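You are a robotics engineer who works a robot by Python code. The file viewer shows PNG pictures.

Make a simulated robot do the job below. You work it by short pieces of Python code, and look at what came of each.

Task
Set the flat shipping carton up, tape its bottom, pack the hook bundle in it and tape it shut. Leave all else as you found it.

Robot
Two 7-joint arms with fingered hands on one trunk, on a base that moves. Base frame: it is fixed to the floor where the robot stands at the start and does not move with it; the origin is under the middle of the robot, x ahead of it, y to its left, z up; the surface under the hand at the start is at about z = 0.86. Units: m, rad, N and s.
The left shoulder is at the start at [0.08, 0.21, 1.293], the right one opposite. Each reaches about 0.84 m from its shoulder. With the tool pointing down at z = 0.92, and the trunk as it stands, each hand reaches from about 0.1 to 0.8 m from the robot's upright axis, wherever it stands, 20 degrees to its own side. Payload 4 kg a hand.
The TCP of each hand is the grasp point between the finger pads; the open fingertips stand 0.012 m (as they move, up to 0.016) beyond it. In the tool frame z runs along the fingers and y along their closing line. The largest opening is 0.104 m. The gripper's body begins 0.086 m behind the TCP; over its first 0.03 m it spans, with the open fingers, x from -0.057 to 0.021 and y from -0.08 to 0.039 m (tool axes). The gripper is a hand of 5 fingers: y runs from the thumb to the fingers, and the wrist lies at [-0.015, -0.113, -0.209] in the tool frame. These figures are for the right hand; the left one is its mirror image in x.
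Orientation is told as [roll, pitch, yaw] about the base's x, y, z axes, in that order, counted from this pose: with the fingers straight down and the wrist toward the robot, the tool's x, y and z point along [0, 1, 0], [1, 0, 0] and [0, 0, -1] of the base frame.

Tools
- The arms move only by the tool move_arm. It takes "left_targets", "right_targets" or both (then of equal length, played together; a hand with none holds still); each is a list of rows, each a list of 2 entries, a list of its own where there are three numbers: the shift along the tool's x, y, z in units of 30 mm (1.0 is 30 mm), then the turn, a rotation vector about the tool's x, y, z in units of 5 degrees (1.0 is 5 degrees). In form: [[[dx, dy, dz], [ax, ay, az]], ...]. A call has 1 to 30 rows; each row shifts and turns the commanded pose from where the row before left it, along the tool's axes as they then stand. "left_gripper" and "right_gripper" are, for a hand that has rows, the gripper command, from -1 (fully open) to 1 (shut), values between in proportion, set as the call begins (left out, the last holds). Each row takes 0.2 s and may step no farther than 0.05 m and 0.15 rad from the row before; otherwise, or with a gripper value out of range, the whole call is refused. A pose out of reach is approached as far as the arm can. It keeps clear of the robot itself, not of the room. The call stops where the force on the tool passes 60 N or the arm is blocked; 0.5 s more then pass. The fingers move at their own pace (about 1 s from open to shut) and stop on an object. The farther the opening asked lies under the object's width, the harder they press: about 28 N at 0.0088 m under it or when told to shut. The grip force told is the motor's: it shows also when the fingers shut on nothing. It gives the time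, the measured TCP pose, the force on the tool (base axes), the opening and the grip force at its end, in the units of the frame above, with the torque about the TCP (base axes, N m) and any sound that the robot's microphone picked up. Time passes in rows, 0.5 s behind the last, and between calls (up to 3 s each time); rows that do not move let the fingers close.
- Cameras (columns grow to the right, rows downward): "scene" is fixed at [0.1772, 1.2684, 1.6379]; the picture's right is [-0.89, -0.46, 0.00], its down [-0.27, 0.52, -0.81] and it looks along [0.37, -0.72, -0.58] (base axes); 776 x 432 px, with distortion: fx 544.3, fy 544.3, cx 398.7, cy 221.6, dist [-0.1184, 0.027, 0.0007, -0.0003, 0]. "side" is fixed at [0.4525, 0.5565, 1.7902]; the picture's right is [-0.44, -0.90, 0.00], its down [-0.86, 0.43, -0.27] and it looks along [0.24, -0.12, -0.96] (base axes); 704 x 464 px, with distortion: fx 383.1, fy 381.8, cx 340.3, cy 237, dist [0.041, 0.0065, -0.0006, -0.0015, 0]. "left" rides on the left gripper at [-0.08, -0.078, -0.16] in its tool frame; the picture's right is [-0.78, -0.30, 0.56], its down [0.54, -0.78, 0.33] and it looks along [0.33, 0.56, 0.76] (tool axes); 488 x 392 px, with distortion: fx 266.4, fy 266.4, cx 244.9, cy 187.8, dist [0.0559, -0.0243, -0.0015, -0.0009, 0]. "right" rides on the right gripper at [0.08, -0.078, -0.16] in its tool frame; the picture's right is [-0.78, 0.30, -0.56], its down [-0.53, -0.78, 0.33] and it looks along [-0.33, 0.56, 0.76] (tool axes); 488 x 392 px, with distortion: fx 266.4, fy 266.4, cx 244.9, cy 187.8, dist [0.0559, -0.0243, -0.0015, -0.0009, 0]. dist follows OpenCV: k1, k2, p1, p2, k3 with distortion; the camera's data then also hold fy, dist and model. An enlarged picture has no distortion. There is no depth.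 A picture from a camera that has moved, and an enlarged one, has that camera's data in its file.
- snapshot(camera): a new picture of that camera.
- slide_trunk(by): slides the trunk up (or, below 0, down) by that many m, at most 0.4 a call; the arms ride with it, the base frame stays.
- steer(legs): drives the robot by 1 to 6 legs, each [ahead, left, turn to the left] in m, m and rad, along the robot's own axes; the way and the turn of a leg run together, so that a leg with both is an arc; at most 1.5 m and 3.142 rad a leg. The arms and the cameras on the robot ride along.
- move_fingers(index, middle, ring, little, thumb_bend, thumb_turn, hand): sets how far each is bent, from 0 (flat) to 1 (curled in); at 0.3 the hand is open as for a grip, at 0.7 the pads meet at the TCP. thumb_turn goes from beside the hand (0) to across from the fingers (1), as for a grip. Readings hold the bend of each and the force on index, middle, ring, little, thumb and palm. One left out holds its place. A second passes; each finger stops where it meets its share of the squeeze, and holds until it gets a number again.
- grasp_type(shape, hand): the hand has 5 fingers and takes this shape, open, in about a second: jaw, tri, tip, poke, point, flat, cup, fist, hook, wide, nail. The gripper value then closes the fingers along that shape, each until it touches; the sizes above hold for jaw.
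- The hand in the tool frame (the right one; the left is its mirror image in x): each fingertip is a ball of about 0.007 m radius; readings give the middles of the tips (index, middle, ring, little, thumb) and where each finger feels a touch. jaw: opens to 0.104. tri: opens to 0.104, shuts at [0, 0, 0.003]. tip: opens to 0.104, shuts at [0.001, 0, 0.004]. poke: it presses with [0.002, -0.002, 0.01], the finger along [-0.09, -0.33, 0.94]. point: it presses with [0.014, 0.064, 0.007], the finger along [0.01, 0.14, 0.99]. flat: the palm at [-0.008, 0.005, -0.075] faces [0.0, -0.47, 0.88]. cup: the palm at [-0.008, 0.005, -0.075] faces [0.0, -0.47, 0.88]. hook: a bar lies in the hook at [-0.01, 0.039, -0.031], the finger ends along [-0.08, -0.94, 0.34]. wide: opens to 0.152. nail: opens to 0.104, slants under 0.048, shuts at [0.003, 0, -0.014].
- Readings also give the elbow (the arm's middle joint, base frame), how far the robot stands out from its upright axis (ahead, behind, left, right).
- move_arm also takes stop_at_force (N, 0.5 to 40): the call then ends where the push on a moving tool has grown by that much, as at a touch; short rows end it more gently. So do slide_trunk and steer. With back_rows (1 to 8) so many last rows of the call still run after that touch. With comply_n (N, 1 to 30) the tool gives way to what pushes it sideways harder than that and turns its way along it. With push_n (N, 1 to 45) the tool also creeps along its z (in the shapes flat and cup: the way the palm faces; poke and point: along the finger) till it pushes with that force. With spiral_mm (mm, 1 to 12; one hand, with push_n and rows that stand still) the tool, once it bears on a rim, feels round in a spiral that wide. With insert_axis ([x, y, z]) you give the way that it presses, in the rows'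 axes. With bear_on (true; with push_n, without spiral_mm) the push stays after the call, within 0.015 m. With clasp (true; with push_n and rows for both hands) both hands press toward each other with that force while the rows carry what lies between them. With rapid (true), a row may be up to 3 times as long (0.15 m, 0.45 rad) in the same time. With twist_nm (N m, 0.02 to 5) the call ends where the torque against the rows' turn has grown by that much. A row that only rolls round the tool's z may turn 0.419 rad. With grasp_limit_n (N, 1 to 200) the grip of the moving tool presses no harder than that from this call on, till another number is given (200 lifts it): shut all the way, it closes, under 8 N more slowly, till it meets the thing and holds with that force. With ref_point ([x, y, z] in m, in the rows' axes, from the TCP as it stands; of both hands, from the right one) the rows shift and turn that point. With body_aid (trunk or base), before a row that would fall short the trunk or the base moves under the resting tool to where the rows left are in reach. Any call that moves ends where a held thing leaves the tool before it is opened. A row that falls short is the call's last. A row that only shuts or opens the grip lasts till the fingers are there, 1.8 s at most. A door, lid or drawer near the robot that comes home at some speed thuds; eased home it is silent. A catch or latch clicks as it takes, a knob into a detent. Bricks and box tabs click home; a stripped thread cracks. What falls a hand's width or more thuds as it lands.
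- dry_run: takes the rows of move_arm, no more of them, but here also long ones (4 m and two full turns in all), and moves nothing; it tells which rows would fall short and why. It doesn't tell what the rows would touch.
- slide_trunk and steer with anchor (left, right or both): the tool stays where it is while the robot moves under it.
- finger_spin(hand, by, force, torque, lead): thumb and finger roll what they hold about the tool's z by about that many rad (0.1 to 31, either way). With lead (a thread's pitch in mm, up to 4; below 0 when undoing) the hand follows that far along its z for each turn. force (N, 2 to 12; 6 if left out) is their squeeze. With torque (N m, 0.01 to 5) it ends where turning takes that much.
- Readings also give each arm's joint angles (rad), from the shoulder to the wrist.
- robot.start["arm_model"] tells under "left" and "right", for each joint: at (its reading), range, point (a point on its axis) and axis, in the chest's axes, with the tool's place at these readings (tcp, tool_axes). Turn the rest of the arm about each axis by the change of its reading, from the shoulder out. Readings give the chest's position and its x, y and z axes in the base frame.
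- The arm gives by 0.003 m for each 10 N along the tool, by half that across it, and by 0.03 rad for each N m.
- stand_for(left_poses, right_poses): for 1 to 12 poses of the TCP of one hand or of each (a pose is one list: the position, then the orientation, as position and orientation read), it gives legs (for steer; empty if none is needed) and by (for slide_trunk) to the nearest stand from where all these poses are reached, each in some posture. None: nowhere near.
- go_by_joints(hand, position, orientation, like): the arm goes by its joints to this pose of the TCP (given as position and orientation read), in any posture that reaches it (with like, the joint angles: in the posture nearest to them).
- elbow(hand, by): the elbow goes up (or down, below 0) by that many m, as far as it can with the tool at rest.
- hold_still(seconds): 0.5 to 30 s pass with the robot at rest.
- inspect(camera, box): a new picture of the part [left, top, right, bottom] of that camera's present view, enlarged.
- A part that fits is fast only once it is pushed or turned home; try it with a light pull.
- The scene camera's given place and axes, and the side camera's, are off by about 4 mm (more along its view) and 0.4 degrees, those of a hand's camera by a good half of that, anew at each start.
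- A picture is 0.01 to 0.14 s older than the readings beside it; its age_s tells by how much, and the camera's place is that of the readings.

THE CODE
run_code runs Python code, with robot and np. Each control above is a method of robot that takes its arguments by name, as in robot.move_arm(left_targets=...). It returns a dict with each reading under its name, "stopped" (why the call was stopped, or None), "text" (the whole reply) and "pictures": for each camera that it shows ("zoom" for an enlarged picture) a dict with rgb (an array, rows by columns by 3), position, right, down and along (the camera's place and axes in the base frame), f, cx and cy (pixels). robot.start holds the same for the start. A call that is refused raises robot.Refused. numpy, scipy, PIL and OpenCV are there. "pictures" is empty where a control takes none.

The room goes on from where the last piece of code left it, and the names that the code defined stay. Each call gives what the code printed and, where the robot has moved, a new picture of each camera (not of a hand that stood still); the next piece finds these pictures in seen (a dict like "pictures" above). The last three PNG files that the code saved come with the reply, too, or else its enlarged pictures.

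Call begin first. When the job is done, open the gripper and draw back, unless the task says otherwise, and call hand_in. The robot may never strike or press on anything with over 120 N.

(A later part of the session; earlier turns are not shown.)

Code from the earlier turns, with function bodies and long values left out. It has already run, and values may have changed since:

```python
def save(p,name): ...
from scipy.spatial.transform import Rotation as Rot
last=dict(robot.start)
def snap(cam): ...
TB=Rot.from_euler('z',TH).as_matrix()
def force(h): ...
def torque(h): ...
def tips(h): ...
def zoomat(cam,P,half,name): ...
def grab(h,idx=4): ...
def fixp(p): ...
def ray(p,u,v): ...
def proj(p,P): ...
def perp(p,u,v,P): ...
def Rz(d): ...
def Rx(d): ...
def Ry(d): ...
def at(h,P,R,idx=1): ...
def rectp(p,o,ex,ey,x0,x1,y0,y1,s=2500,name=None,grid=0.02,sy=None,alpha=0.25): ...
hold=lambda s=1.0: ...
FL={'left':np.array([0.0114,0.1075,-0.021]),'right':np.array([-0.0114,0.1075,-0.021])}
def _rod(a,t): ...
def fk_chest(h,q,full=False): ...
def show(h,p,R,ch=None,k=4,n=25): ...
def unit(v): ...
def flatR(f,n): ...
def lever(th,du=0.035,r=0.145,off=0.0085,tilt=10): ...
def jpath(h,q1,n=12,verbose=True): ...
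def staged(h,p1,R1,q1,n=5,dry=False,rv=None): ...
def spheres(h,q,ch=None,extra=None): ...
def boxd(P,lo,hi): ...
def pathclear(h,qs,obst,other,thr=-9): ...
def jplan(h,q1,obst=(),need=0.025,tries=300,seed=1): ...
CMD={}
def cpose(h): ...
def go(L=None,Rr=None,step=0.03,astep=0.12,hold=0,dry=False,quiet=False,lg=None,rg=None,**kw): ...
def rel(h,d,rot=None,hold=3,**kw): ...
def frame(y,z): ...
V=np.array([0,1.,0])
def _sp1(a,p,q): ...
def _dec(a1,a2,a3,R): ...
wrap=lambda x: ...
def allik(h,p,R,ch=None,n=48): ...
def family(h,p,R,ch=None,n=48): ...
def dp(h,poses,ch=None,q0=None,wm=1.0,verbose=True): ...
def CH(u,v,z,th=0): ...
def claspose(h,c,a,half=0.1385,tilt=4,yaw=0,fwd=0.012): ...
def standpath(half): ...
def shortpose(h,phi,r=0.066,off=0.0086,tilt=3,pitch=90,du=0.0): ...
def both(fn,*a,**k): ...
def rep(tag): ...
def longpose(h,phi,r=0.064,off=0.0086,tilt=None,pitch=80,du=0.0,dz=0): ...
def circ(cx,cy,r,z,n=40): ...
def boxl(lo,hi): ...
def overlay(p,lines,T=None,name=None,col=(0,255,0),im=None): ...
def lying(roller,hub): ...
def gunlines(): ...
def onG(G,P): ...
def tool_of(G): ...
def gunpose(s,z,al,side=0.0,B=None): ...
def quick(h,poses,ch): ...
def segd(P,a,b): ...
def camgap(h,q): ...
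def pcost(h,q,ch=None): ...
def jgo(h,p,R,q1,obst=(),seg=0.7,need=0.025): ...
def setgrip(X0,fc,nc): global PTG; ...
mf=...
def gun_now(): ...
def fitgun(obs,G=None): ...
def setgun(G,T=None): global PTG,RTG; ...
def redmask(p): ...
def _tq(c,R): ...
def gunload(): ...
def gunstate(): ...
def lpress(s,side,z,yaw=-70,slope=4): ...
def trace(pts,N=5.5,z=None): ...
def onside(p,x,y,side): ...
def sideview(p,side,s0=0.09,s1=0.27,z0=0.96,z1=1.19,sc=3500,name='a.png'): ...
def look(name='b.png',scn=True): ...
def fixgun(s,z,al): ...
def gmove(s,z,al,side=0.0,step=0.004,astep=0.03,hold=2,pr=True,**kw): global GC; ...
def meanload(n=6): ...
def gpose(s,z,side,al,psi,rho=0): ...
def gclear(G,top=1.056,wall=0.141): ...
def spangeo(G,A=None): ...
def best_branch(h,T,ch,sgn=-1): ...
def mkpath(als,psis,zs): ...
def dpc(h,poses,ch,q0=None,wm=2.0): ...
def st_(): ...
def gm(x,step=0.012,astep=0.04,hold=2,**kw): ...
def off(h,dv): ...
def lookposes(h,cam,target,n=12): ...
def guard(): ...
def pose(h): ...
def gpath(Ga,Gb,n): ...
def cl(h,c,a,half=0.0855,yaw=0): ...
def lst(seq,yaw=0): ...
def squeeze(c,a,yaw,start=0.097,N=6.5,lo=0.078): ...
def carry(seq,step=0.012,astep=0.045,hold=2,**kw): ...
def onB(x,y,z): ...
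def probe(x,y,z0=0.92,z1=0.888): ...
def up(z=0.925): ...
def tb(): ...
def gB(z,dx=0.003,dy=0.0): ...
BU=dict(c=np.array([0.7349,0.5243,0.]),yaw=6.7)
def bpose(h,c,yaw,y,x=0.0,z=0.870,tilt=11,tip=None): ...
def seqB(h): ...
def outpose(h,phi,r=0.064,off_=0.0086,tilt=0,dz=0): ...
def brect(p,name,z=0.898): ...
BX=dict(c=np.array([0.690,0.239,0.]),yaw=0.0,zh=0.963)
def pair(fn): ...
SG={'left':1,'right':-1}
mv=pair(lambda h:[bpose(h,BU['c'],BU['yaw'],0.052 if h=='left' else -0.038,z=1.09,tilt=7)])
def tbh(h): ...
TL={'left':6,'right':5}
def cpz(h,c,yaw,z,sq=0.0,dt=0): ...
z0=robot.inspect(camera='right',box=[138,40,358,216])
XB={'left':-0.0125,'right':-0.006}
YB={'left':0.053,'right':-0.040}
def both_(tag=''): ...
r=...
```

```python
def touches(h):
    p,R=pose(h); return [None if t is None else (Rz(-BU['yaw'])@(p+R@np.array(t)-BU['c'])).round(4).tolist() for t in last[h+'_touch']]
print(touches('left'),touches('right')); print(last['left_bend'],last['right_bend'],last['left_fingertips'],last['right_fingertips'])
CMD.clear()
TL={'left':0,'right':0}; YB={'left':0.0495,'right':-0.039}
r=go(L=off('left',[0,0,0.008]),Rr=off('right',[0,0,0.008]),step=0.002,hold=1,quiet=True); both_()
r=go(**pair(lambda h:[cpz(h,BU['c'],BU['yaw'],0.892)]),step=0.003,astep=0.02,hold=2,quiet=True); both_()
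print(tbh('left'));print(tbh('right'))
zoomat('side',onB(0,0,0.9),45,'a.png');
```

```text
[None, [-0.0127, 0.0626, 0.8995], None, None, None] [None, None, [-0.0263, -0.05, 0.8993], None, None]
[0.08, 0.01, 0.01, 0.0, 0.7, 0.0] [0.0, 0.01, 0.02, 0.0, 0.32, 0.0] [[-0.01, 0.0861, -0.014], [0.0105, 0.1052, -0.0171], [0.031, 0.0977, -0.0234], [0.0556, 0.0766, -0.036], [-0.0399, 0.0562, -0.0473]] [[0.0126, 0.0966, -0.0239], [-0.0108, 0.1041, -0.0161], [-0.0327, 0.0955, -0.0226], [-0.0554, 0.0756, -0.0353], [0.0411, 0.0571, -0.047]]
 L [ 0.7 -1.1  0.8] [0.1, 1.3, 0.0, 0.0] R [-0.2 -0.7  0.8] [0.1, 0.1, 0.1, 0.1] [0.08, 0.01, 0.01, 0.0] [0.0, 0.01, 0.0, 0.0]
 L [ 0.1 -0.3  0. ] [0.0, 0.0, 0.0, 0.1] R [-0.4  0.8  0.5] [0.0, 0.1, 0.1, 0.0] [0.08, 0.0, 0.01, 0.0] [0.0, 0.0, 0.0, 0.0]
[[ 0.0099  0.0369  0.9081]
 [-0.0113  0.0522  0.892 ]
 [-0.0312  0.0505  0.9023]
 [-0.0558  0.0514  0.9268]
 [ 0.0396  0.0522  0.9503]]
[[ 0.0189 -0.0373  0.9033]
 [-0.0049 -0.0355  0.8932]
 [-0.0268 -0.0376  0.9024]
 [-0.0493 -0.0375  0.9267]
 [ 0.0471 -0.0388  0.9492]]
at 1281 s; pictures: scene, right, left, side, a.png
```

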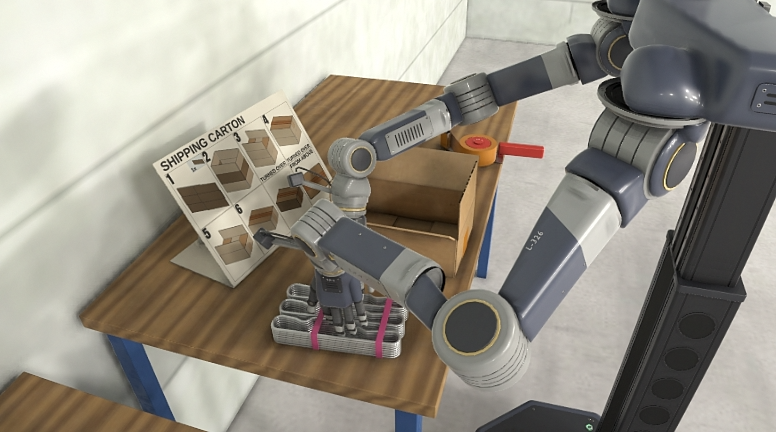

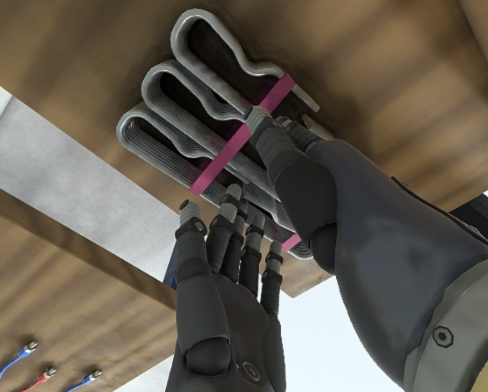

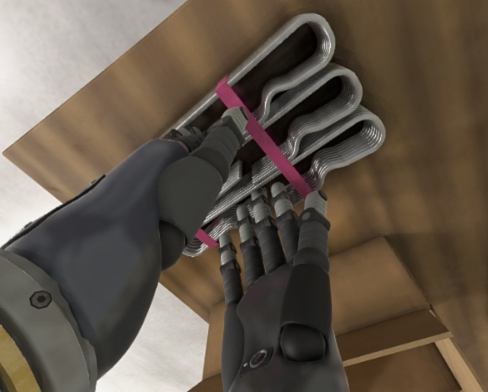

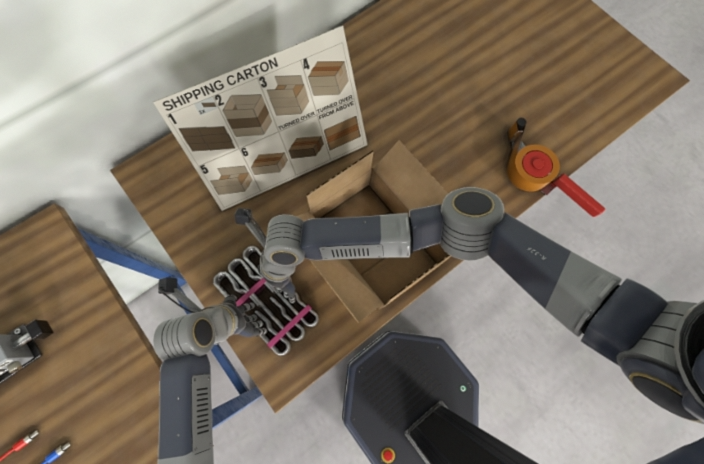

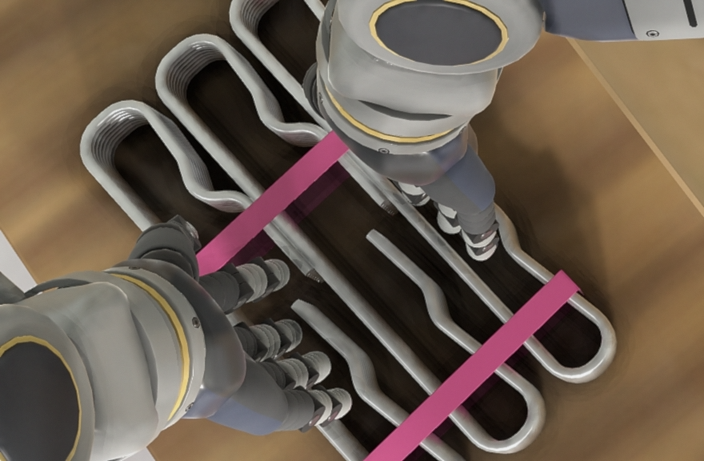

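```python
YB={'left':0.0478,'right':-0.039}
r=go(**pair(lambda h:[cpz(h,BU['c'],BU['yaw'],0.891)]),step=0.002,hold=1,quiet=True)
for z_ in (0.885,0.879,0.874,0.869):
    r=go(**pair(lambda h:[cpz(h,BU['c'],BU['yaw'],z_)]),step=0.002,hold=2,quiet=True); both_(z_)
    if max(force(h_)[2] for h_ in SG)>5: break
print(tbh('left'));print(tbh('right')); print(touches('left'),touches('right'))
```

```text
0.885 L [-0.1 -1.1  0.5] [0.0, 0.9, 0.0, 0.1] R [ 0.  -0.3 -0.5] [0.1, 0.0, 0.0, 0.0] [0.08, 0.0, 0.01, 0.0] [0.0, 0.0, 0.0, 0.0]
0.879 L [ 0.4 -2.5  1.7] [0.1, 3.6, 0.1, 0.1] R [-0.   0.4  0.1] [0.0, 0.0, 0.0, 0.0] [0.08, 0.01, 0.01, 0.0] [0.0, 0.0, 0.0, 0.0]
0.874 L [-0.4 -2.5  4.1] [0.2, 7.3, 0.0, 0.0] R [-1.1  1.7  0.8] [0.0, 0.0, 1.6, 0.1] [0.08, 0.01, 0.01, 0.0] [0.0, 0.0, 0.01, 0.0]
0.869 L [ 0.4 -4.9  6.7] [0.0, 14.1, 0.1, 0.0] R [-0.1  5.2  2.9] [0.1, 1.4, 4.8, 0.1] [0.07, 0.01, 0.01, 0.0] [0.0, 0.0, 0.02, 0.0]
[[ 0.0105  0.0362  0.8856]
 [-0.0107  0.0466  0.8712]
 [-0.0302  0.0483  0.8805]
 [-0.0549  0.049   0.905 ]
 [ 0.0405  0.0495  0.9287]]
[[ 0.0183 -0.0352  0.8803]
 [-0.006  -0.0339  0.8699]
 [-0.0265 -0.0345  0.8806]
 [-0.0499 -0.0353  0.9039]
 [ 0.0465 -0.037   0.9262]]
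[None, [-0.0104, 0.0631, 0.8985], None, None, None] [None, [-0.0044, -0.0483, 0.8991], [-0.0253, -0.0498, 0.9], None, None]
at 1286 s; pictures: scene, right, left, side
```

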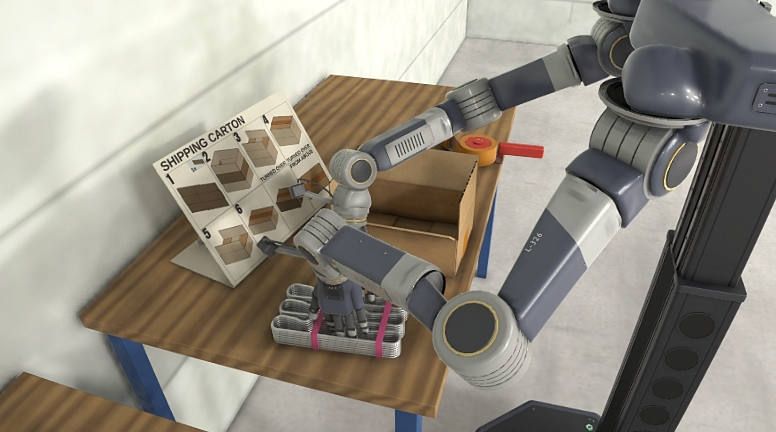

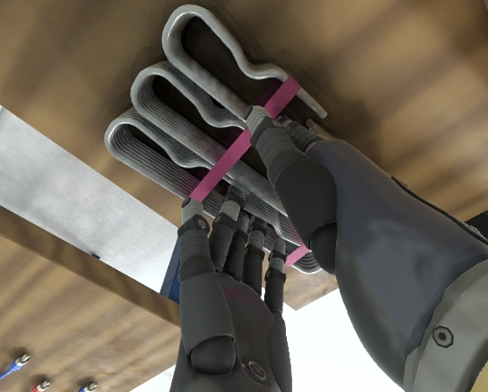

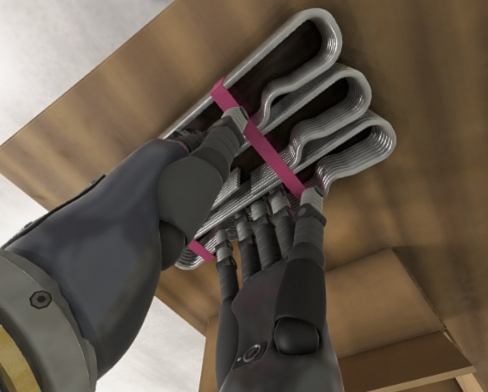

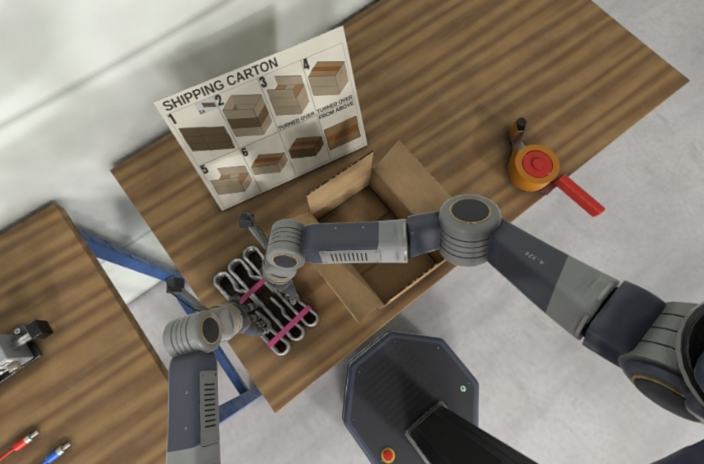

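```python
def sqz(sq,z_=0.869,c=None,yaw=None,**kw):
    c=BU['c'] if c is None else c; yaw=BU['yaw'] if yaw is None else yaw
    import io,contextlib
    with contextlib.redirect_stdout(io.StringIO()):
        r=go(**pair(lambda h:[cpz(h,c,yaw,z_,sq,dt=max(0,sq-0.005)*200)]),quiet=True,**{**dict(step=0.002,hold=2),**kw})
    both_((sq,z_)); 
    if r['stopped'] or r.get('heard'): print(r['stopped'],r.get('heard'))
    return r
for sq in (0.003,0.006,0.009,0.012,0.015,0.018,0.021):
    r=sqz(sq)
    if r['stopped'] or (force('left')[1]-force('right')[1])/2>29: break
print(tbh('left'));print(tbh('right')); print(touches('left'),touches('right')); print(torque('left'),torque('right'))
```

```text
(0.003, 0.869) L [ 0.4 -3.6  6.2] [0.1, 13.2, 0.0, 0.2] R [-0.9 10.8  2. ] [3.1, 47.2, 0.8, 0.6] [0.05, 0.01, 0.01, 0.0] [0.0, 0.0, 0.0, 0.0]
(0.006, 0.869) L [-1.  -0.1  4.3] [0.1, 4.8, 0.5, 1.0] R [0.4 4.3 1.4] [3.1, 36.5, 3.0, 0.1] [0.06, 0.0, 0.0, 0.0] [0.0, 0.0, 0.0, 0.01]
(0.009, 0.869) L [-1.2  3.9  2.4] [5.6, 6.8, 0.2, 1.0] R [-1.5 -1.7  2.5] [4.6, 25.6, 2.9, 0.0] [0.08, 0.0, 0.0, 0.0] [0.0, 0.0, 0.0, 0.01]
(0.012, 0.869) L [-1.3  4.6  1. ] [8.1, 11.4, 0.7, 0.8] R [-1.1 -3.5  1.5] [6.3, 29.5, 4.7, 0.0] [0.08, 0.0, 0.0, 0.0] [0.0, 0.0, 0.0, 0.01]
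(0.015, 0.869) L [-2.   8.8 -0.6] [9.4, 6.8, 1.0, 1.2] R [-0.7 -9.5  0.5] [7.1, 20.4, 5.9, 0.0] [0.07, 0.0, 0.0, 0.0] [0.0, 0.0, 0.0, 0.01]
(0.018, 0.869) L [-1.8 10.6  1.8] [8.5, 3.8, 1.4, 1.5] R [ -2.1 -10.    1.9] [8.5, 29.1, 6.3, 0.0] [0.06, 0.0, 0.0, 0.0] [0.0, 0.0, 0.0, 0.01]
(0.021, 0.869) L [-1.7 10.3  1.8] [0.8, 3.3, 2.7, 3.4] R [ -2.4 -12.8   0.3] [8.9, 22.1, 6.6, 0.1] [0.02, 0.0, 0.0, 0.0] [0.0, 0.0, 0.0, 0.01]
[[ 0.0122  0.0323  0.8828]
 [-0.0111  0.0446  0.8695]
 [-0.0331  0.043   0.8784]
 [-0.0551  0.0418  0.9044]
 [ 0.0403  0.0399  0.9275]]
[[ 0.016  -0.0317  0.8819]
 [-0.007  -0.0315  0.8702]
 [-0.0287 -0.0315  0.8806]
 [-0.0499 -0.0316  0.9057]
 [ 0.0456 -0.0322  0.9264]]
[[0.0117, 0.0271, 0.8835], [-0.0123, 0.04, 0.8697], [-0.032, 0.039, 0.8786], [-0.054, 0.0446, 0.8989], None] [[0.0169, -0.0278, 0.8822], [-0.0056, -0.0486, 0.9005], [-0.0288, -0.0282, 0.8805], None, None]
[ 0.828   0.2615 -0.24  ] [-1.4219 -0.0193 -0.11  ]
at 1296 s; pictures: scene, right, left, side
```

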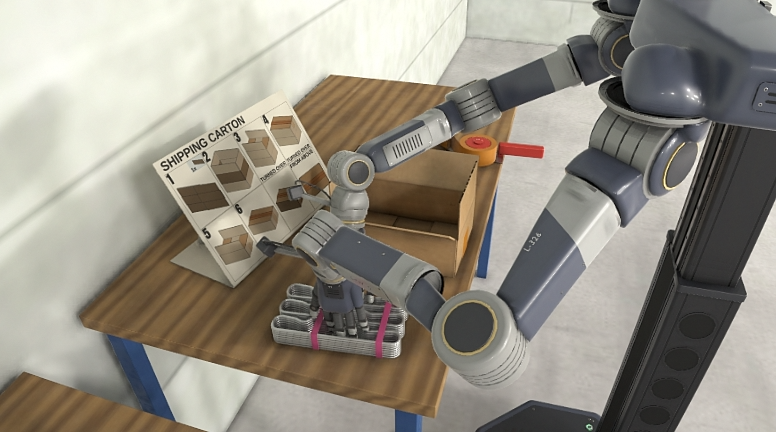

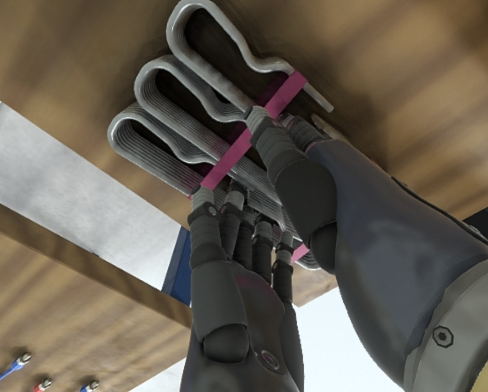

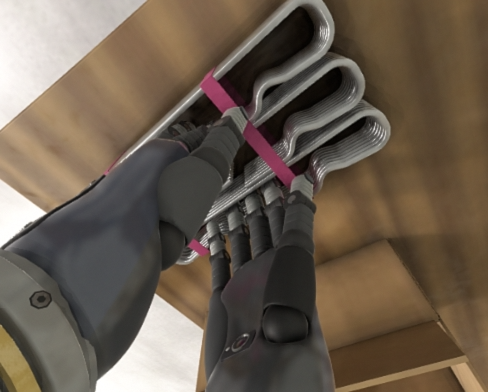

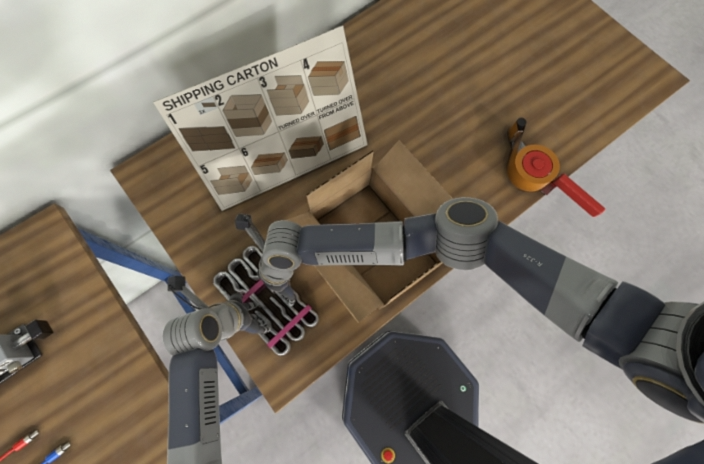

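```python
mf('left',index=0.2); both_()
for sq in (0.025,0.029,0.033,0.037,0.041):
    r=sqz(sq)
    if r['stopped'] or (force('left')[1]-force('right')[1])/2>27: break
SQ=sq
print(tbh('left'));print(tbh('right')); print(touches('left'),touches('right')); print(torque('left'),torque('right'))
print([np.degrees(Rot.from_matrix(cpz(h_,BU['c'],BU['yaw'],0.869,0)[1].T@pose(h_)[1]).as_rotvec()).round(1) for h_ in SG])
```

```text
[0.04, 0.0, 0.0, 0.0, 0.7, 0.0] [4.3, 2.3, 1.9, 5.1, 0.1, 0.0] [-1.8 12.8  0.1] [ 0.94  0.23 -0.23] None
 L [-1.8 12.8  0.1] [4.3, 2.3, 1.9, 5.1] R [ -1.4 -14.    0.5] [9.0, 25.9, 8.3, 0.0] [0.04, 0.0, 0.0, 0.0] [0.0, 0.0, 0.0, 0.01]
(0.025, 0.869) L [-2.8 14.4 -0.8] [4.6, 2.6, 2.2, 7.2] R [ -1.  -18.3   1.7] [10.8, 22.0, 8.0, 0.0] [0.04, 0.0, 0.0, 0.0] [0.0, 0.0, 0.0, 0.01]
(0.029, 0.869) L [-3.4 19.   0.1] [10.6, 3.5, 3.0, 2.7] R [ -0.7 -21.5   3.2] [11.7, 20.9, 8.9, 0.0] [0.03, 0.0, 0.0, 0.0] [0.0, 0.0, 0.0, 0.01]
(0.033, 0.869) L [-4.5 21.9  0.7] [12.8, 3.8, 3.6, 3.0] R [ -0.7 -26.4   3.9] [12.8, 21.3, 10.6, 0.0] [0.03, 0.0, 0.0, 0.0] [0.0, 0.0, 0.0, 0.01]
(0.037, 0.869) L [-4.7 25.1  0.4] [14.0, 4.6, 4.2, 3.4] R [ -1.3 -29.5   3.2] [13.5, 19.3, 11.0, 0.1] [0.02, 0.0, 0.0, 0.0] [0.0, 0.0, 0.0, 0.01]
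[[ 0.0137  0.0315  0.8819]
 [-0.0096  0.046   0.8687]
 [-0.0296  0.0436  0.8785]
 [-0.0532  0.0426  0.904 ]
 [ 0.043   0.04    0.9271]]
[[ 0.0174 -0.0302  0.8803]
 [-0.0048 -0.031   0.8695]
 [-0.0264 -0.0303  0.8797]
 [-0.048  -0.03    0.9051]
 [ 0.0475 -0.0311  0.9253]]
[[0.014, 0.0278, 0.883], [-0.0081, 0.0416, 0.8689], [-0.0303, 0.0393, 0.8784], [-0.0524, 0.0447, 0.8974], None] [[0.0179, -0.0267, 0.8813], [-0.0052, -0.0272, 0.8689], [-0.0275, -0.0267, 0.8794], None, None]
[ 1.8851  0.2932 -0.13  ] [-2.6338  0.0414  0.    ]
[array([ 1.4, -0.1, -0.1]), array([-0.1,  0.2,  0.7])]
at 1303 s; pictures: scene, side
```

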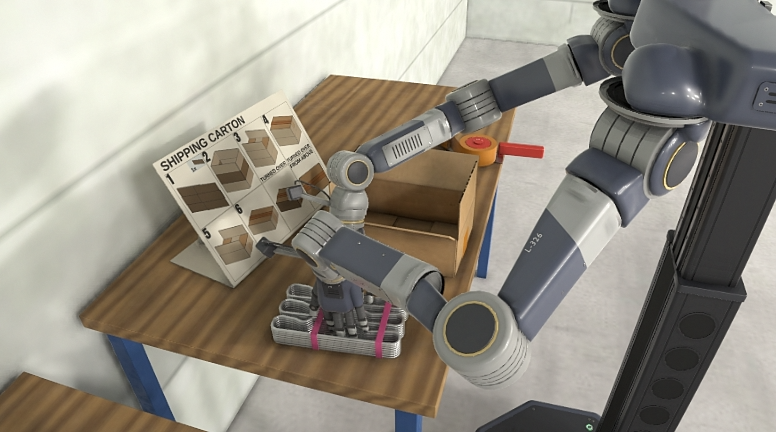

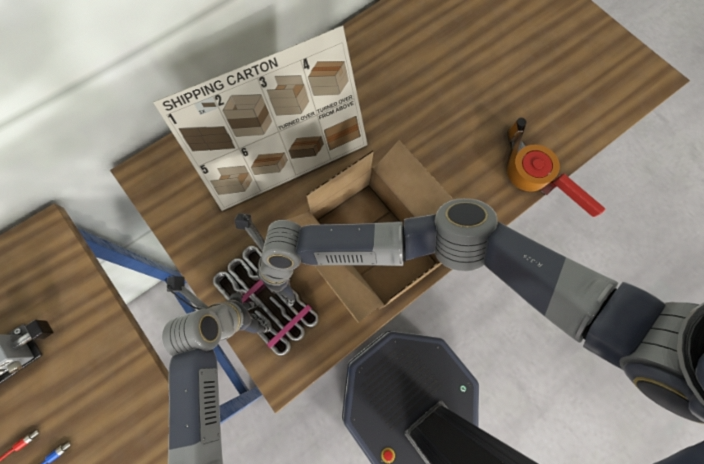

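```python
def bview(name):
    return zoomat('scene',onB(0,0,0.9),50,name)
bview('a.png')
for z_ in (0.871,0.873,0.875,0.877,0.879,0.882,0.885):
    r=sqz(SQ,z_,hold=3); print('    sum z %.1f'%(last['left_mean force'][2]+last['right_mean force'][2]),tbh('left')[1],tbh('right')[1])
    if r['stopped']: break
bview('b.png'); print(touches('left'),touches('right'))
```

```text
(0.037, 0.871) L [-3.6 26.6 -2.7] [13.3, 4.5, 4.4, 4.1] R [ -0.7 -28.7  -1.5] [14.1, 29.5, 12.5, 0.0] [0.01, 0.0, 0.0, 0.0] [0.0, 0.0, 0.0, 0.01]
    sum z -3.5 [-0.0089  0.0478  0.8698] [-0.0024 -0.0313  0.8698]
(0.037, 0.873) L [-3.2 26.6 -4.5] [14.2, 4.9, 4.5, 4.0] R [  0.7 -30.2  -4. ] [12.0, 14.2, 11.9, 0.0] [0.01, 0.0, 0.0, 0.0] [0.01, 0.0, 0.0, 0.01]
    sum z -8.2 [-0.0086  0.0485  0.8705] [-0.0013 -0.0298  0.8702]
(0.037, 0.875) L [-1.5 26.9 -5.9] [15.2, 5.8, 5.3, 0.1] R [  2.4 -26.8  -7.7] [12.9, 32.1, 12.4, 0.0] [0.0, 0.0, 0.0, 0.0] [0.0, 0.0, 0.0, 0.01]
    sum z -13.6 [-0.0083  0.0482  0.8728] [ 0.0012 -0.0281  0.8717]
(0.037, 0.877) L [-3.  25.9 -6.1] [14.6, 5.9, 5.5, 0.0] R [  2.  -26.5  -9.7] [13.1, 24.7, 11.8, 0.0] [0.0, 0.0, 0.0, 0.0] [0.0, 0.0, 0.0, 0.01]
    sum z -15.7 [-0.008   0.0499  0.8741] [ 0.0016 -0.0267  0.8729]
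(0.037, 0.879) L [-2.1 25.9 -6. ] [14.5, 6.4, 5.7, 0.0] R [  3.5 -26.3 -12.4] [12.3, 22.0, 12.1, 0.0] [0.0, 0.0, 0.0, 0.0] [0.01, 0.0, 0.0, 0.01]
    sum z -17.8 [-0.0081  0.0514  0.8757] [ 0.001  -0.0259  0.8728]
(0.037, 0.882) L [-3.2 26.6 -6.6] [14.4, 6.5, 6.1, 0.0] R [  3.6 -26.3 -11.5] [11.1, 13.1, 10.8, 0.0] [0.0, 0.0, 0.0, 0.0] [0.01, 0.0, 0.0, 0.01]
    sum z -18.9 [-0.0075  0.0518  0.8772] [ 0.     -0.0246  0.8745]
(0.037, 0.885) L [-2.7 27.2 -7.4] [13.1, 6.6, 6.4, 0.0] R [  3.5 -26.3 -11.8] [10.7, 15.2, 11.3, 0.0] [0.0, 0.0, 0.0, 0.0] [0.0, 0.0, 0.0, 0.01]
    sum z -19.2 [-0.0077  0.0518  0.8817] [-0.0018 -0.027   0.8785]
[[0.0159, 0.0328, 0.8946], [-0.0067, 0.0458, 0.8812], [-0.0281, 0.0444, 0.8897], None, None] [[0.0208, -0.022, 0.8894], [-0.0016, -0.0221, 0.8784], [-0.0238, -0.022, 0.887], None, None]
at 1311 s; pictures: scene, right, left, side, a.png, b.png
```

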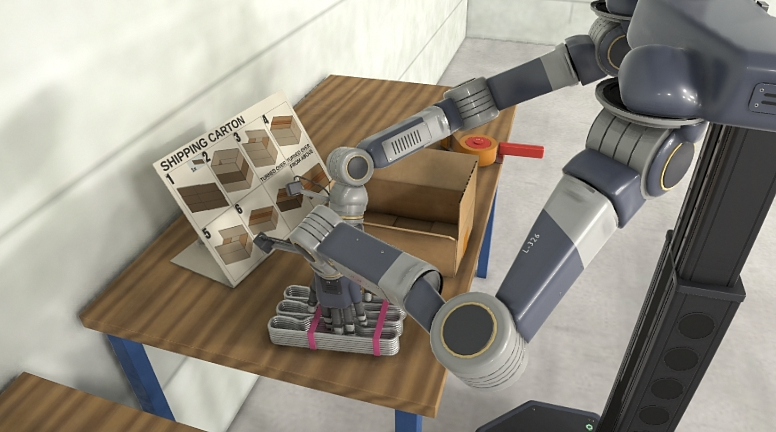

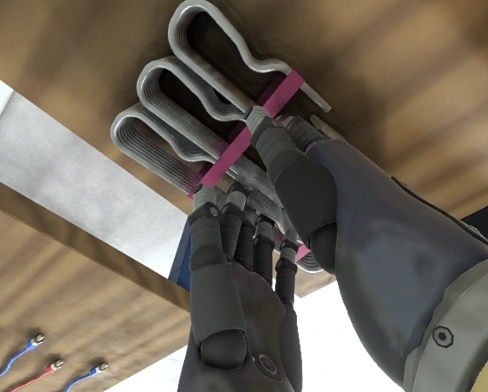

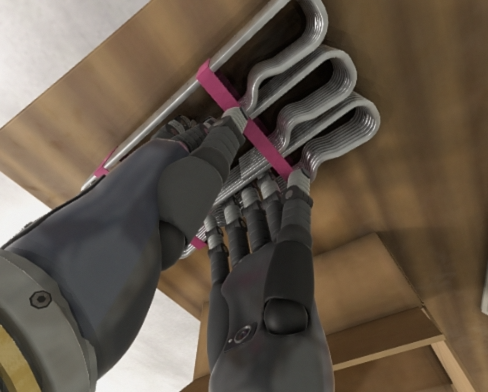

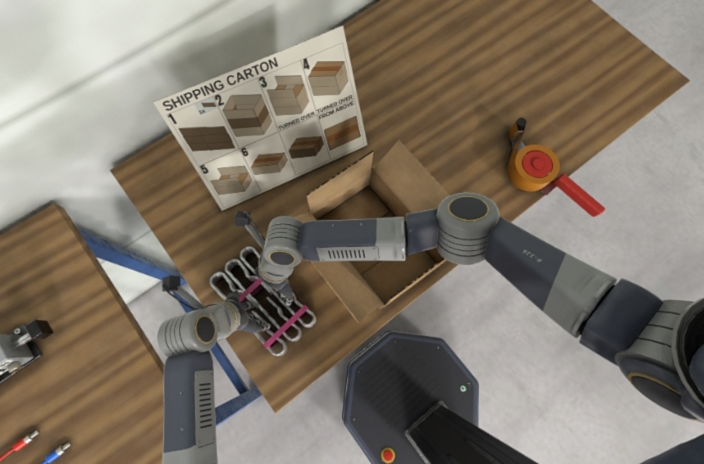

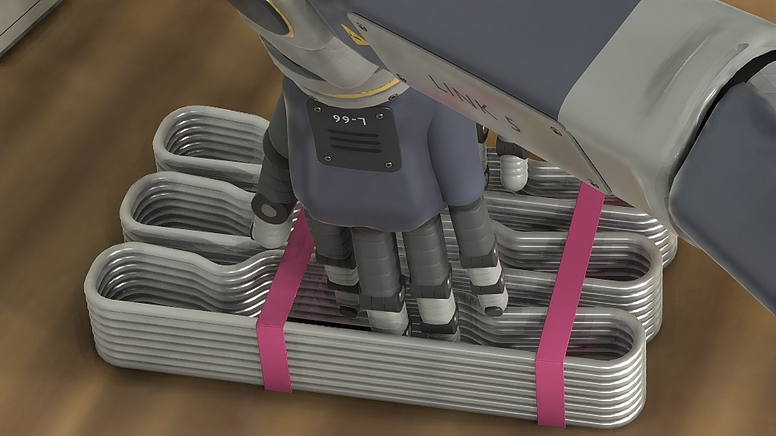

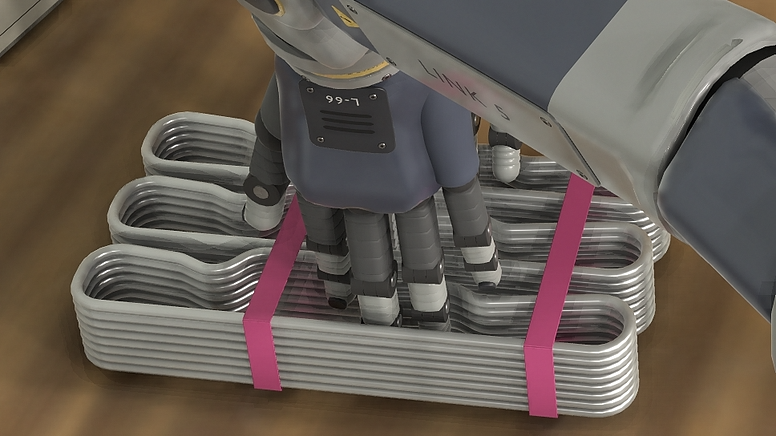

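```python
for z_ in (0.881,0.878,0.875,0.873):
    r=sqz(SQ,z_,hold=2); mz=force('left')[2]+force('right')[2]
    if mz>-2: break
for sq in (0.028,0.02,0.012,0.006,0.002): r=sqz(sq,z_,step=0.003,hold=1)
print(tbh('left'));print(tbh('right'))
mf('left',index=0.05)
```

```text
(0.037, 0.881) L [-3.6 26.2 -7.8] [13.8, 6.4, 6.1, 0.0] R [  2.9 -25.9 -11.5] [10.9, 16.1, 10.8, 0.0] [0.0, 0.0, 0.0, 0.0] [0.0, 0.0, 0.0, 0.01]
(0.037, 0.878) L [-3.  26.9 -9. ] [14.3, 6.4, 6.3, 0.1] R [  3.1 -27.   -9.7] [10.8, 12.6, 10.4, 0.1] [0.0, 0.0, 0.0, 0.0] [0.01, 0.0, 0.0, 0.01]
(0.037, 0.875) L [-2.6 25.6 -1.9] [14.2, 6.0, 6.0, 0.0] R [  1.9 -24.3  -4.5] [10.5, 24.1, 11.3, 0.0] [0.0, 0.0, 0.0, 0.0] [0.0, 0.0, 0.0, 0.01]
(0.037, 0.873) L [-2.8 26.3  0.1] [14.3, 5.9, 5.8, 0.0] R [  2.9 -22.3  -1. ] [9.7, 27.1, 11.8, 0.1] [0.0, 0.0, 0.0, 0.0] [0.01, 0.0, 0.01, 0.01]
(0.028, 0.873) L [-2.6 19.3  0.3] [10.8, 4.5, 4.2, 0.0] R [  4.5 -15.3  -0.9] [7.9, 38.3, 11.0, 0.1] [0.0, 0.0, 0.0, 0.0] [0.01, 0.01, 0.01, 0.01]
(0.02, 0.873) L [-1.9 13.9 -0.9] [8.3, 3.0, 2.5, 0.0] R [ 2.8 -9.8 -2. ] [6.7, 38.1, 8.8, 0.0] [0.02, 0.0, 0.0, 0.0] [0.01, 0.01, 0.01, 0.01]
(0.012, 0.873) L [-0.2  8.  -0.7] [5.1, 1.6, 1.1, 0.0] R [ 1.7 -4.7 -2.4] [3.9, 26.4, 6.2, 0.0] [0.05, 0.0, 0.0, 0.0] [0.02, 0.01, 0.01, 0.01]
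(0.006, 0.873) L [ 0.2  2.8 -0.4] [4.8, 5.1, 0.1, 0.0] R [ 1.1  0.5 -2.7] [3.4, 31.1, 5.9, 0.0] [0.07, 0.0, 0.0, 0.0] [0.01, 0.01, 0.01, 0.01]
(0.002, 0.873) L [ 0.8 -1.   1.2] [1.7, 9.9, 0.1, 0.0] R [ 2.5  4.2 -2.1] [3.4, 27.1, 4.0, 0.0] [0.07, 0.0, 0.0, 0.0] [0.01, 0.01, 0.01, 0.01]
[[ 0.0123  0.0356  0.8885]
 [-0.0106  0.0487  0.8749]
 [-0.0314  0.0482  0.8831]
 [-0.0535  0.0482  0.9092]
 [ 0.0409  0.049   0.9319]]
[[ 0.0177 -0.0298  0.8849]
 [-0.0042 -0.0305  0.8742]
 [-0.0272 -0.0316  0.8829]
 [-0.0484 -0.0342  0.9085]
 [ 0.0468 -0.0332  0.9304]]
[0.06, 0.0, 0.0, 0.0, 0.7, 0.0] [0.1, 0.4, 0.0, 0.0, 0.0, 0.0] [ 0.1  0.6 -0.5] [ 0.01 -0.01 -0.01] None
at 1322 s; pictures: scene, right, left, side
```

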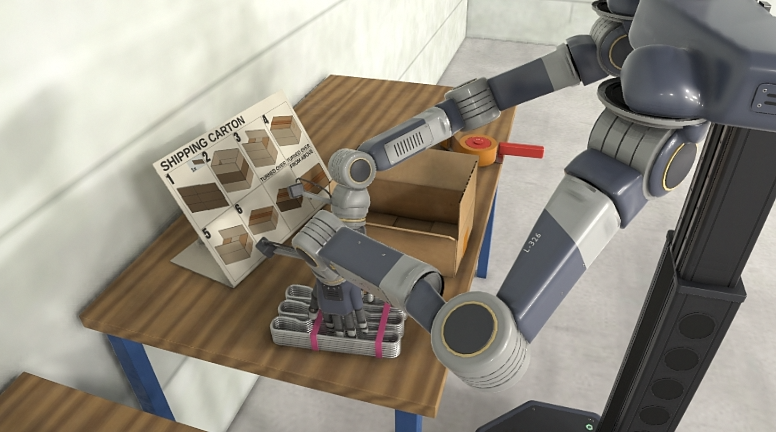

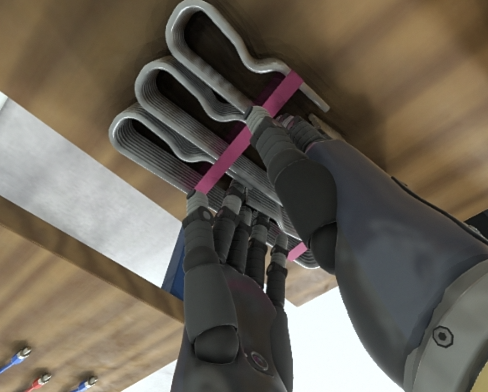

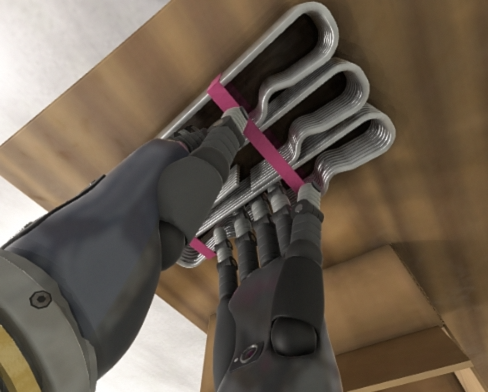

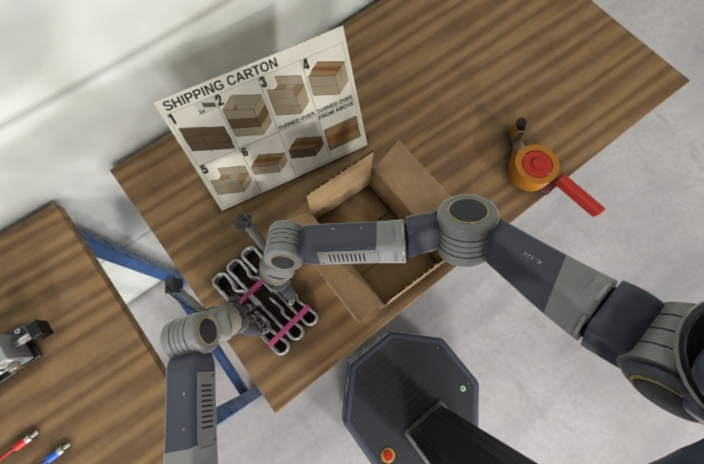

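```python
print(last['right_finger forces'])
BU['c']=BU['c']+Rz(BU['yaw'])@np.array([0.001,0.002,0])
PIT={'left':7,'right':2}
def cpz(h,c,yaw,z,sq=0.0,dt=0):
    p,R=bpose(h,c,yaw,YB[h]-SG[h]*sq,x=XB[h],z=z,tilt=TL[h]+dt)
    tip=p+R@FL[h]; Q=Rot.from_rotvec(Rz(yaw)@V*np.radians(PIT[h])).as_matrix(); return tip+Q@(p-tip),Q@R
TL={'left':0,'right':-1}
for z_ in (0.872,0.869,0.8665):
    r=sqz(0.004,z_)
print(tbh('left'));print(tbh('right'))
r=sqz(0.007,0.8675)
mf('left',index=0.3,middle=0.3,ring=0.3); mf('right',index=0.3,middle=0.3,ring=0.3); both_()
print(tbh('left'));print(tbh('right')); print(touches('left'),touches('right'))
```

```text
[2.9, 30.0, 3.2, 0.0, 0.0, 0.1]
(0.004, 0.872) L [ 0.1  0.8 -0.2] [0.1, 0.2, 0.1, 0.1] R [-0.9  2.1  2.9] [2.3, 12.2, 2.9, 0.0] [0.05, 0.0, 0.0, 0.0] [0.0, 0.0, 0.0, 0.01]
(0.004, 0.869) L [-0.2  0.7  1. ] [0.0, 0.5, 0.0, 0.0] R [-1.1 -0.6  3.1] [1.8, 3.4, 2.8, 0.1] [0.05, 0.0, 0.0, 0.0] [0.01, 0.0, 0.01, 0.01]
(0.004, 0.8665) L [-0.1  0.   5.3] [0.1, 5.0, 0.1, 0.0] R [0.5 3.8 5.7] [3.0, 18.3, 2.1, 0.1] [0.05, 0.0, 0.0, 0.0] [0.0, 0.0, 0.01, 0.01]
[[ 0.0122  0.0357  0.8787]
 [-0.0104  0.0466  0.8681]
 [-0.0307  0.0452  0.8801]
 [-0.0494  0.0449  0.9087]
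 [ 0.0471  0.0461  0.9197]]
[[ 0.0185 -0.0326  0.8807]
 [-0.0048 -0.0333  0.8707]
 [-0.0268 -0.0332  0.8821]
 [-0.0476 -0.0328  0.9068]
 [ 0.0484 -0.0321  0.925 ]]
(0.007, 0.8675) L [-0.1  0.7  3.2] [0.0, 2.9, 0.5, 0.0] R [1.  0.9 4.9] [3.0, 16.2, 3.8, 0.1] [0.05, 0.0, 0.0, 0.0] [0.0, 0.0, 0.0, 0.01]
[0.12, 0.02, 0.05, 0.0, 0.72, 0.03] [4.9, 12.5, 4.6, 0.1, 0.0, 0.1] [-2.5  8.3 -0.8] [ 0.73  0.11 -0.1 ] None
[0.0, 0.03, 0.03, 0.01, 0.32, 0.0] [4.4, 39.7, 3.3, 0.0, 0.1, 0.1] [ 0.7 -3.2  2.3] [-1.13 -0.13  0.06] None
 L [-2.1  8.7 -0.8] [6.8, 14.6, 4.8, 0.0] R [ 0.7 -3.2  2.3] [4.4, 39.7, 3.3, 0.0] [0.12, 0.02, 0.06, 0.0] [0.0, 0.03, 0.03, 0.01]
[[ 0.0088  0.0338  0.8817]
 [-0.0116  0.0469  0.8684]
 [-0.0315  0.0451  0.8826]
 [-0.0507  0.0511  0.9079]
 [ 0.0458  0.0518  0.9188]]
[[ 0.0184 -0.0333  0.8811]
 [-0.004  -0.0319  0.8701]
 [-0.0254 -0.0341  0.881 ]
 [-0.0459 -0.0366  0.9063]
 [ 0.0501 -0.0354  0.9244]]
[[0.0091, 0.0284, 0.8825], [-0.0063, 0.0631, 0.9017], [-0.0319, 0.0394, 0.8833], None, None] [[0.0191, -0.0271, 0.8802], [-0.0027, -0.0489, 0.9006], [-0.0252, -0.0282, 0.8814], None, None]
at 1332 s; pictures: scene, right, left, side
```

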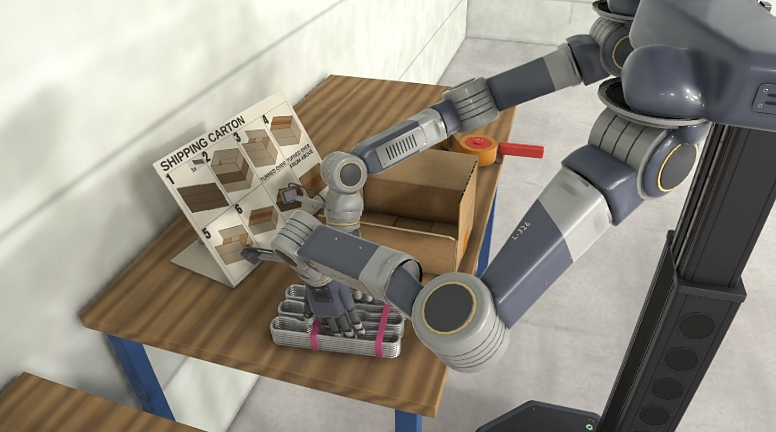

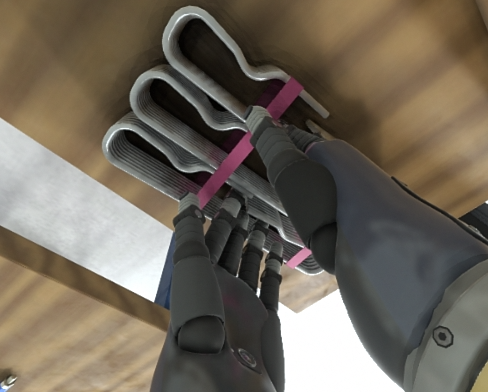

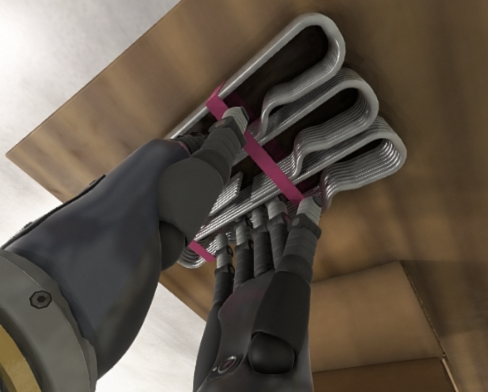

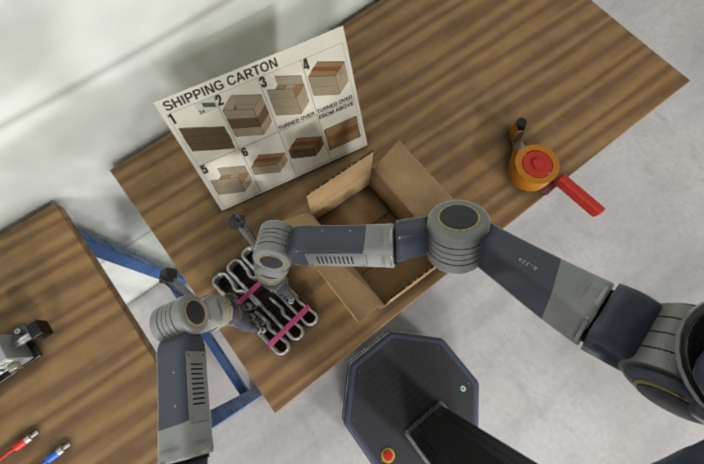

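```python
for sq in (0.014,0.021,0.028,0.034,0.039,0.043,0.047,0.051):
    r=sqz(sq,0.868,step=0.003)
    if r['stopped'] or (force('left')[1]-force('right')[1])/2>39: break
SQ=sq
print(tbh('left'));print(tbh('right')); print(touches('left'),touches('right')); print(torque('left'),torque('right'))
print([np.degrees(Rot.from_matrix(cpz(h_,BU['c'],BU['yaw'],0.869,0)[1].T@pose(h_)[1]).as_rotvec()).round(1) for h_ in SG])
def pink(h):
    im=np.asarray(snap(h)['rgb']).astype(float); m=(im[...,0]>im[...,1]*1.5)&(im[...,2]>im[...,1]*1.15)&(im[...,0]>60); m[200:]=False
    ys,xs=np.nonzero(m); return np.array([xs.mean(),ys.mean(),len(xs)]).round(1)
print(pink('left'),pink('right'))
```

```text
(0.014, 0.868) L [-3.4 14.5 -3.4] [8.6, 14.2, 6.3, 0.0] R [  0.7 -11.2   1.9] [4.1, 25.6, 5.9, 0.0] [0.11, 0.01, 0.05, 0.0] [0.0, 0.02, 0.02, 0.01]
(0.021, 0.868) L [-2.7 20.5 -1.9] [10.9, 8.3, 7.1, 0.0] R [  1.3 -19.1   2.9] [5.2, 15.3, 7.9, 0.0] [0.09, 0.01, 0.03, 0.0] [0.01, 0.01, 0.02, 0.01]
(0.028, 0.868) L [-5.2 26.3 -2. ] [13.1, 5.4, 8.6, 0.0] R [  1.3 -24.2   4.3] [6.9, 13.4, 9.7, 0.0] [0.08, 0.0, 0.02, 0.0] [0.0, 0.0, 0.01, 0.01]
(0.034, 0.868) L [-6.  29.8 -3.7] [14.4, 6.3, 9.3, 0.0] R [  1.2 -28.6   4. ] [8.0, 8.9, 10.5, 0.1] [0.07, 0.0, 0.01, 0.0] [0.0, 0.0, 0.0, 0.01]
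(0.039, 0.868) L [-6.2 33.  -1.2] [16.1, 7.2, 10.5, 0.0] R [  1.7 -30.4   4.7] [9.0, 9.2, 11.8, 0.0] [0.06, 0.0, 0.0, 0.0] [0.0, 0.0, 0.0, 0.01]
(0.043, 0.868) L [-5.5 35.3  0. ] [17.6, 8.0, 11.1, 0.0] R [  2.  -32.4   5.8] [10.5, 9.4, 12.8, 0.1] [0.05, 0.0, 0.0, 0.0] [0.0, 0.0, 0.0, 0.01]
(0.047, 0.868) L [-7.  37.1 -0.5] [18.5, 8.8, 11.0, 0.0] R [  0.7 -34.    7. ] [11.9, 12.4, 14.3, 0.0] [0.04, 0.0, 0.0, 0.0] [0.0, 0.0, 0.0, 0.01]
(0.051, 0.868) L [-7.7 40.1  0.6] [19.4, 9.3, 12.5, 0.0] R [  0.4 -37.2   7.2] [12.7, 8.8, 14.8, 0.0] [0.03, 0.0, 0.0, 0.0] [0.0, 0.0, 0.0, 0.01]
[[ 0.0107  0.0312  0.8825]
 [-0.0091  0.044   0.8694]
 [-0.029   0.0408  0.8834]
 [-0.0466  0.0379  0.9113]
 [ 0.05    0.0407  0.9212]]
[[ 0.0197 -0.0309  0.879 ]
 [-0.0033 -0.0323  0.8691]
 [-0.0231 -0.0308  0.8792]
 [-0.0421 -0.0252  0.9076]
 [ 0.054  -0.0263  0.925 ]]
[[0.0112, 0.0262, 0.8818], [-0.0089, 0.0398, 0.869], [-0.0292, 0.0369, 0.8836], None, None] [[0.0188, -0.0272, 0.8794], [-0.0029, -0.027, 0.8702], [-0.0233, -0.0284, 0.8804], None, None]
[ 3.0407  0.56   -0.67  ] [-3.3575 -0.0065  0.48  ]
[array([ 1.7, -0.3, -0.7]), array([1.2, 0.2, 0.4])]
[ 239.5  134.8 1514. ] [ 270.7  126.9 1879. ]
at 1340 s; pictures: scene, right, left, side
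```

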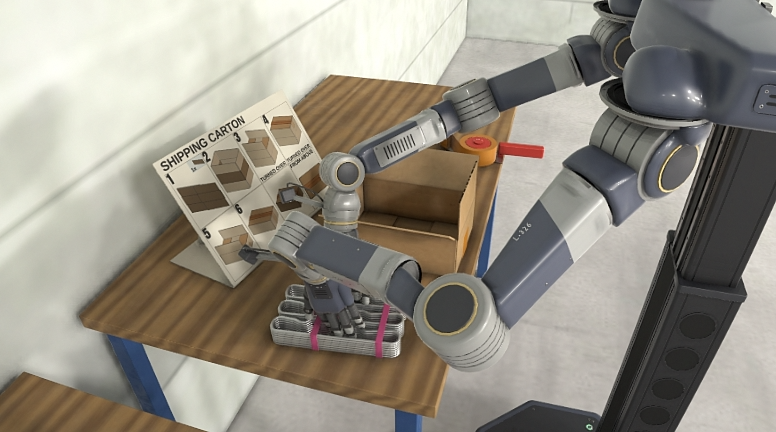

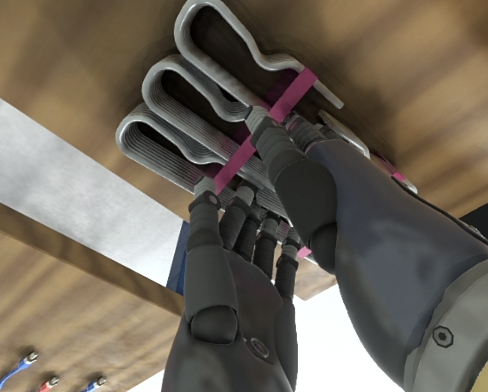

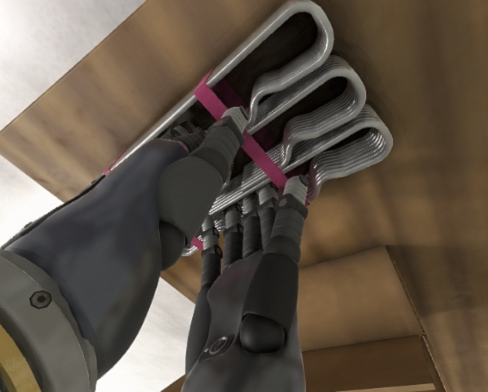

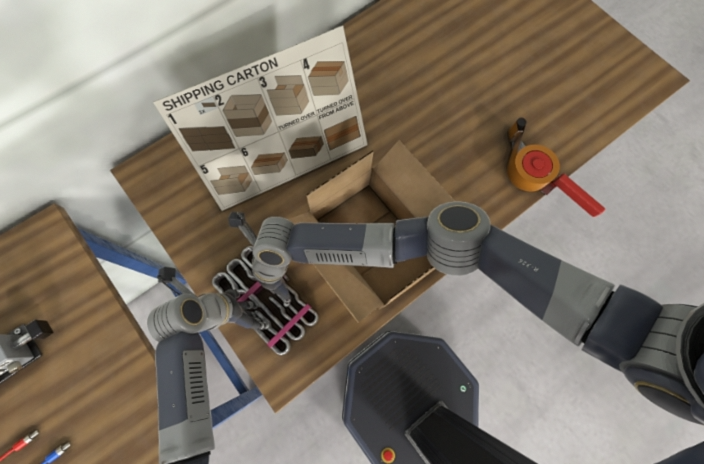

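```python
for z_ in (0.872,0.876,0.880,0.884,0.889):
    r=sqz(SQ,z_,hold=2); print('    ',pink('left'),pink('right'))
    if r['stopped']: break
for i_ in range(3):
    hold(5); print(last['left_mean force'],last['right_mean force'],pink('left'),pink('right'))
bview('b.png'); print(tbh('left'));print(tbh('right'))
```

```text
(0.051, 0.872) L [-9.3 51.9 -2.2] [25.4, 13.4, 14.7, 0.0] R [  6.9 -47.9   1.4] [18.5, 8.7, 21.8, 0.0] [0.0, 0.0, 0.0, 0.0] [0.0, 0.0, 0.0, 0.01]
     [ 233.2  120.3 1698. ] [ 296.9  121.7 2165. ]
(0.051, 0.876) L [-1.9 19.3  4.9] [9.1, 4.5, 4.9, 0.0] R [  4.7 -16.    7.3] [6.4, 8.7, 11.8, 0.0] [0.08, 0.01, 0.06, 0.0] [0.0, 0.0, 0.0, 0.01]
stopped in row 11 (right hand): the force on the tool passed its limit at 60 N (the readings are from after the stop); the commanded pose is now the measured one None
     [ 253.   138.5 1577. ] [ 274.6  139.2 1928. ]
[-7.04, 18.9, 5.26] [7.82, -15.94, 7.34] [ 253.7  139.7 1605. ] [ 271.5  141.8 1810. ]
[-6.96, 18.7, 5.14] [7.72, -16.09, 7.03] [ 253.6  139.7 1606. ] [ 271.3  141.6 1830. ]
[-7.06, 18.88, 5.08] [7.82, -16.19, 6.83] [ 253.8  139.8 1613. ] [ 271.3  141.8 1829. ]
[[ 0.0089  0.0174  0.891 ]
 [-0.0104  0.0281  0.8785]
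 [-0.0279  0.0222  0.8925]
 [-0.0486  0.0311  0.9176]
 [ 0.0479  0.0348  0.9279]]
[[ 0.0325 -0.0443  0.8885]
 [ 0.0112 -0.0469  0.8787]
 [-0.0082 -0.0508  0.8877]
 [-0.033  -0.0452  0.9153]
 [ 0.0635 -0.0431  0.9331]]
at 1361 s; hardest force stop 60 N; pictures: scene, right, left, side, b.png
```

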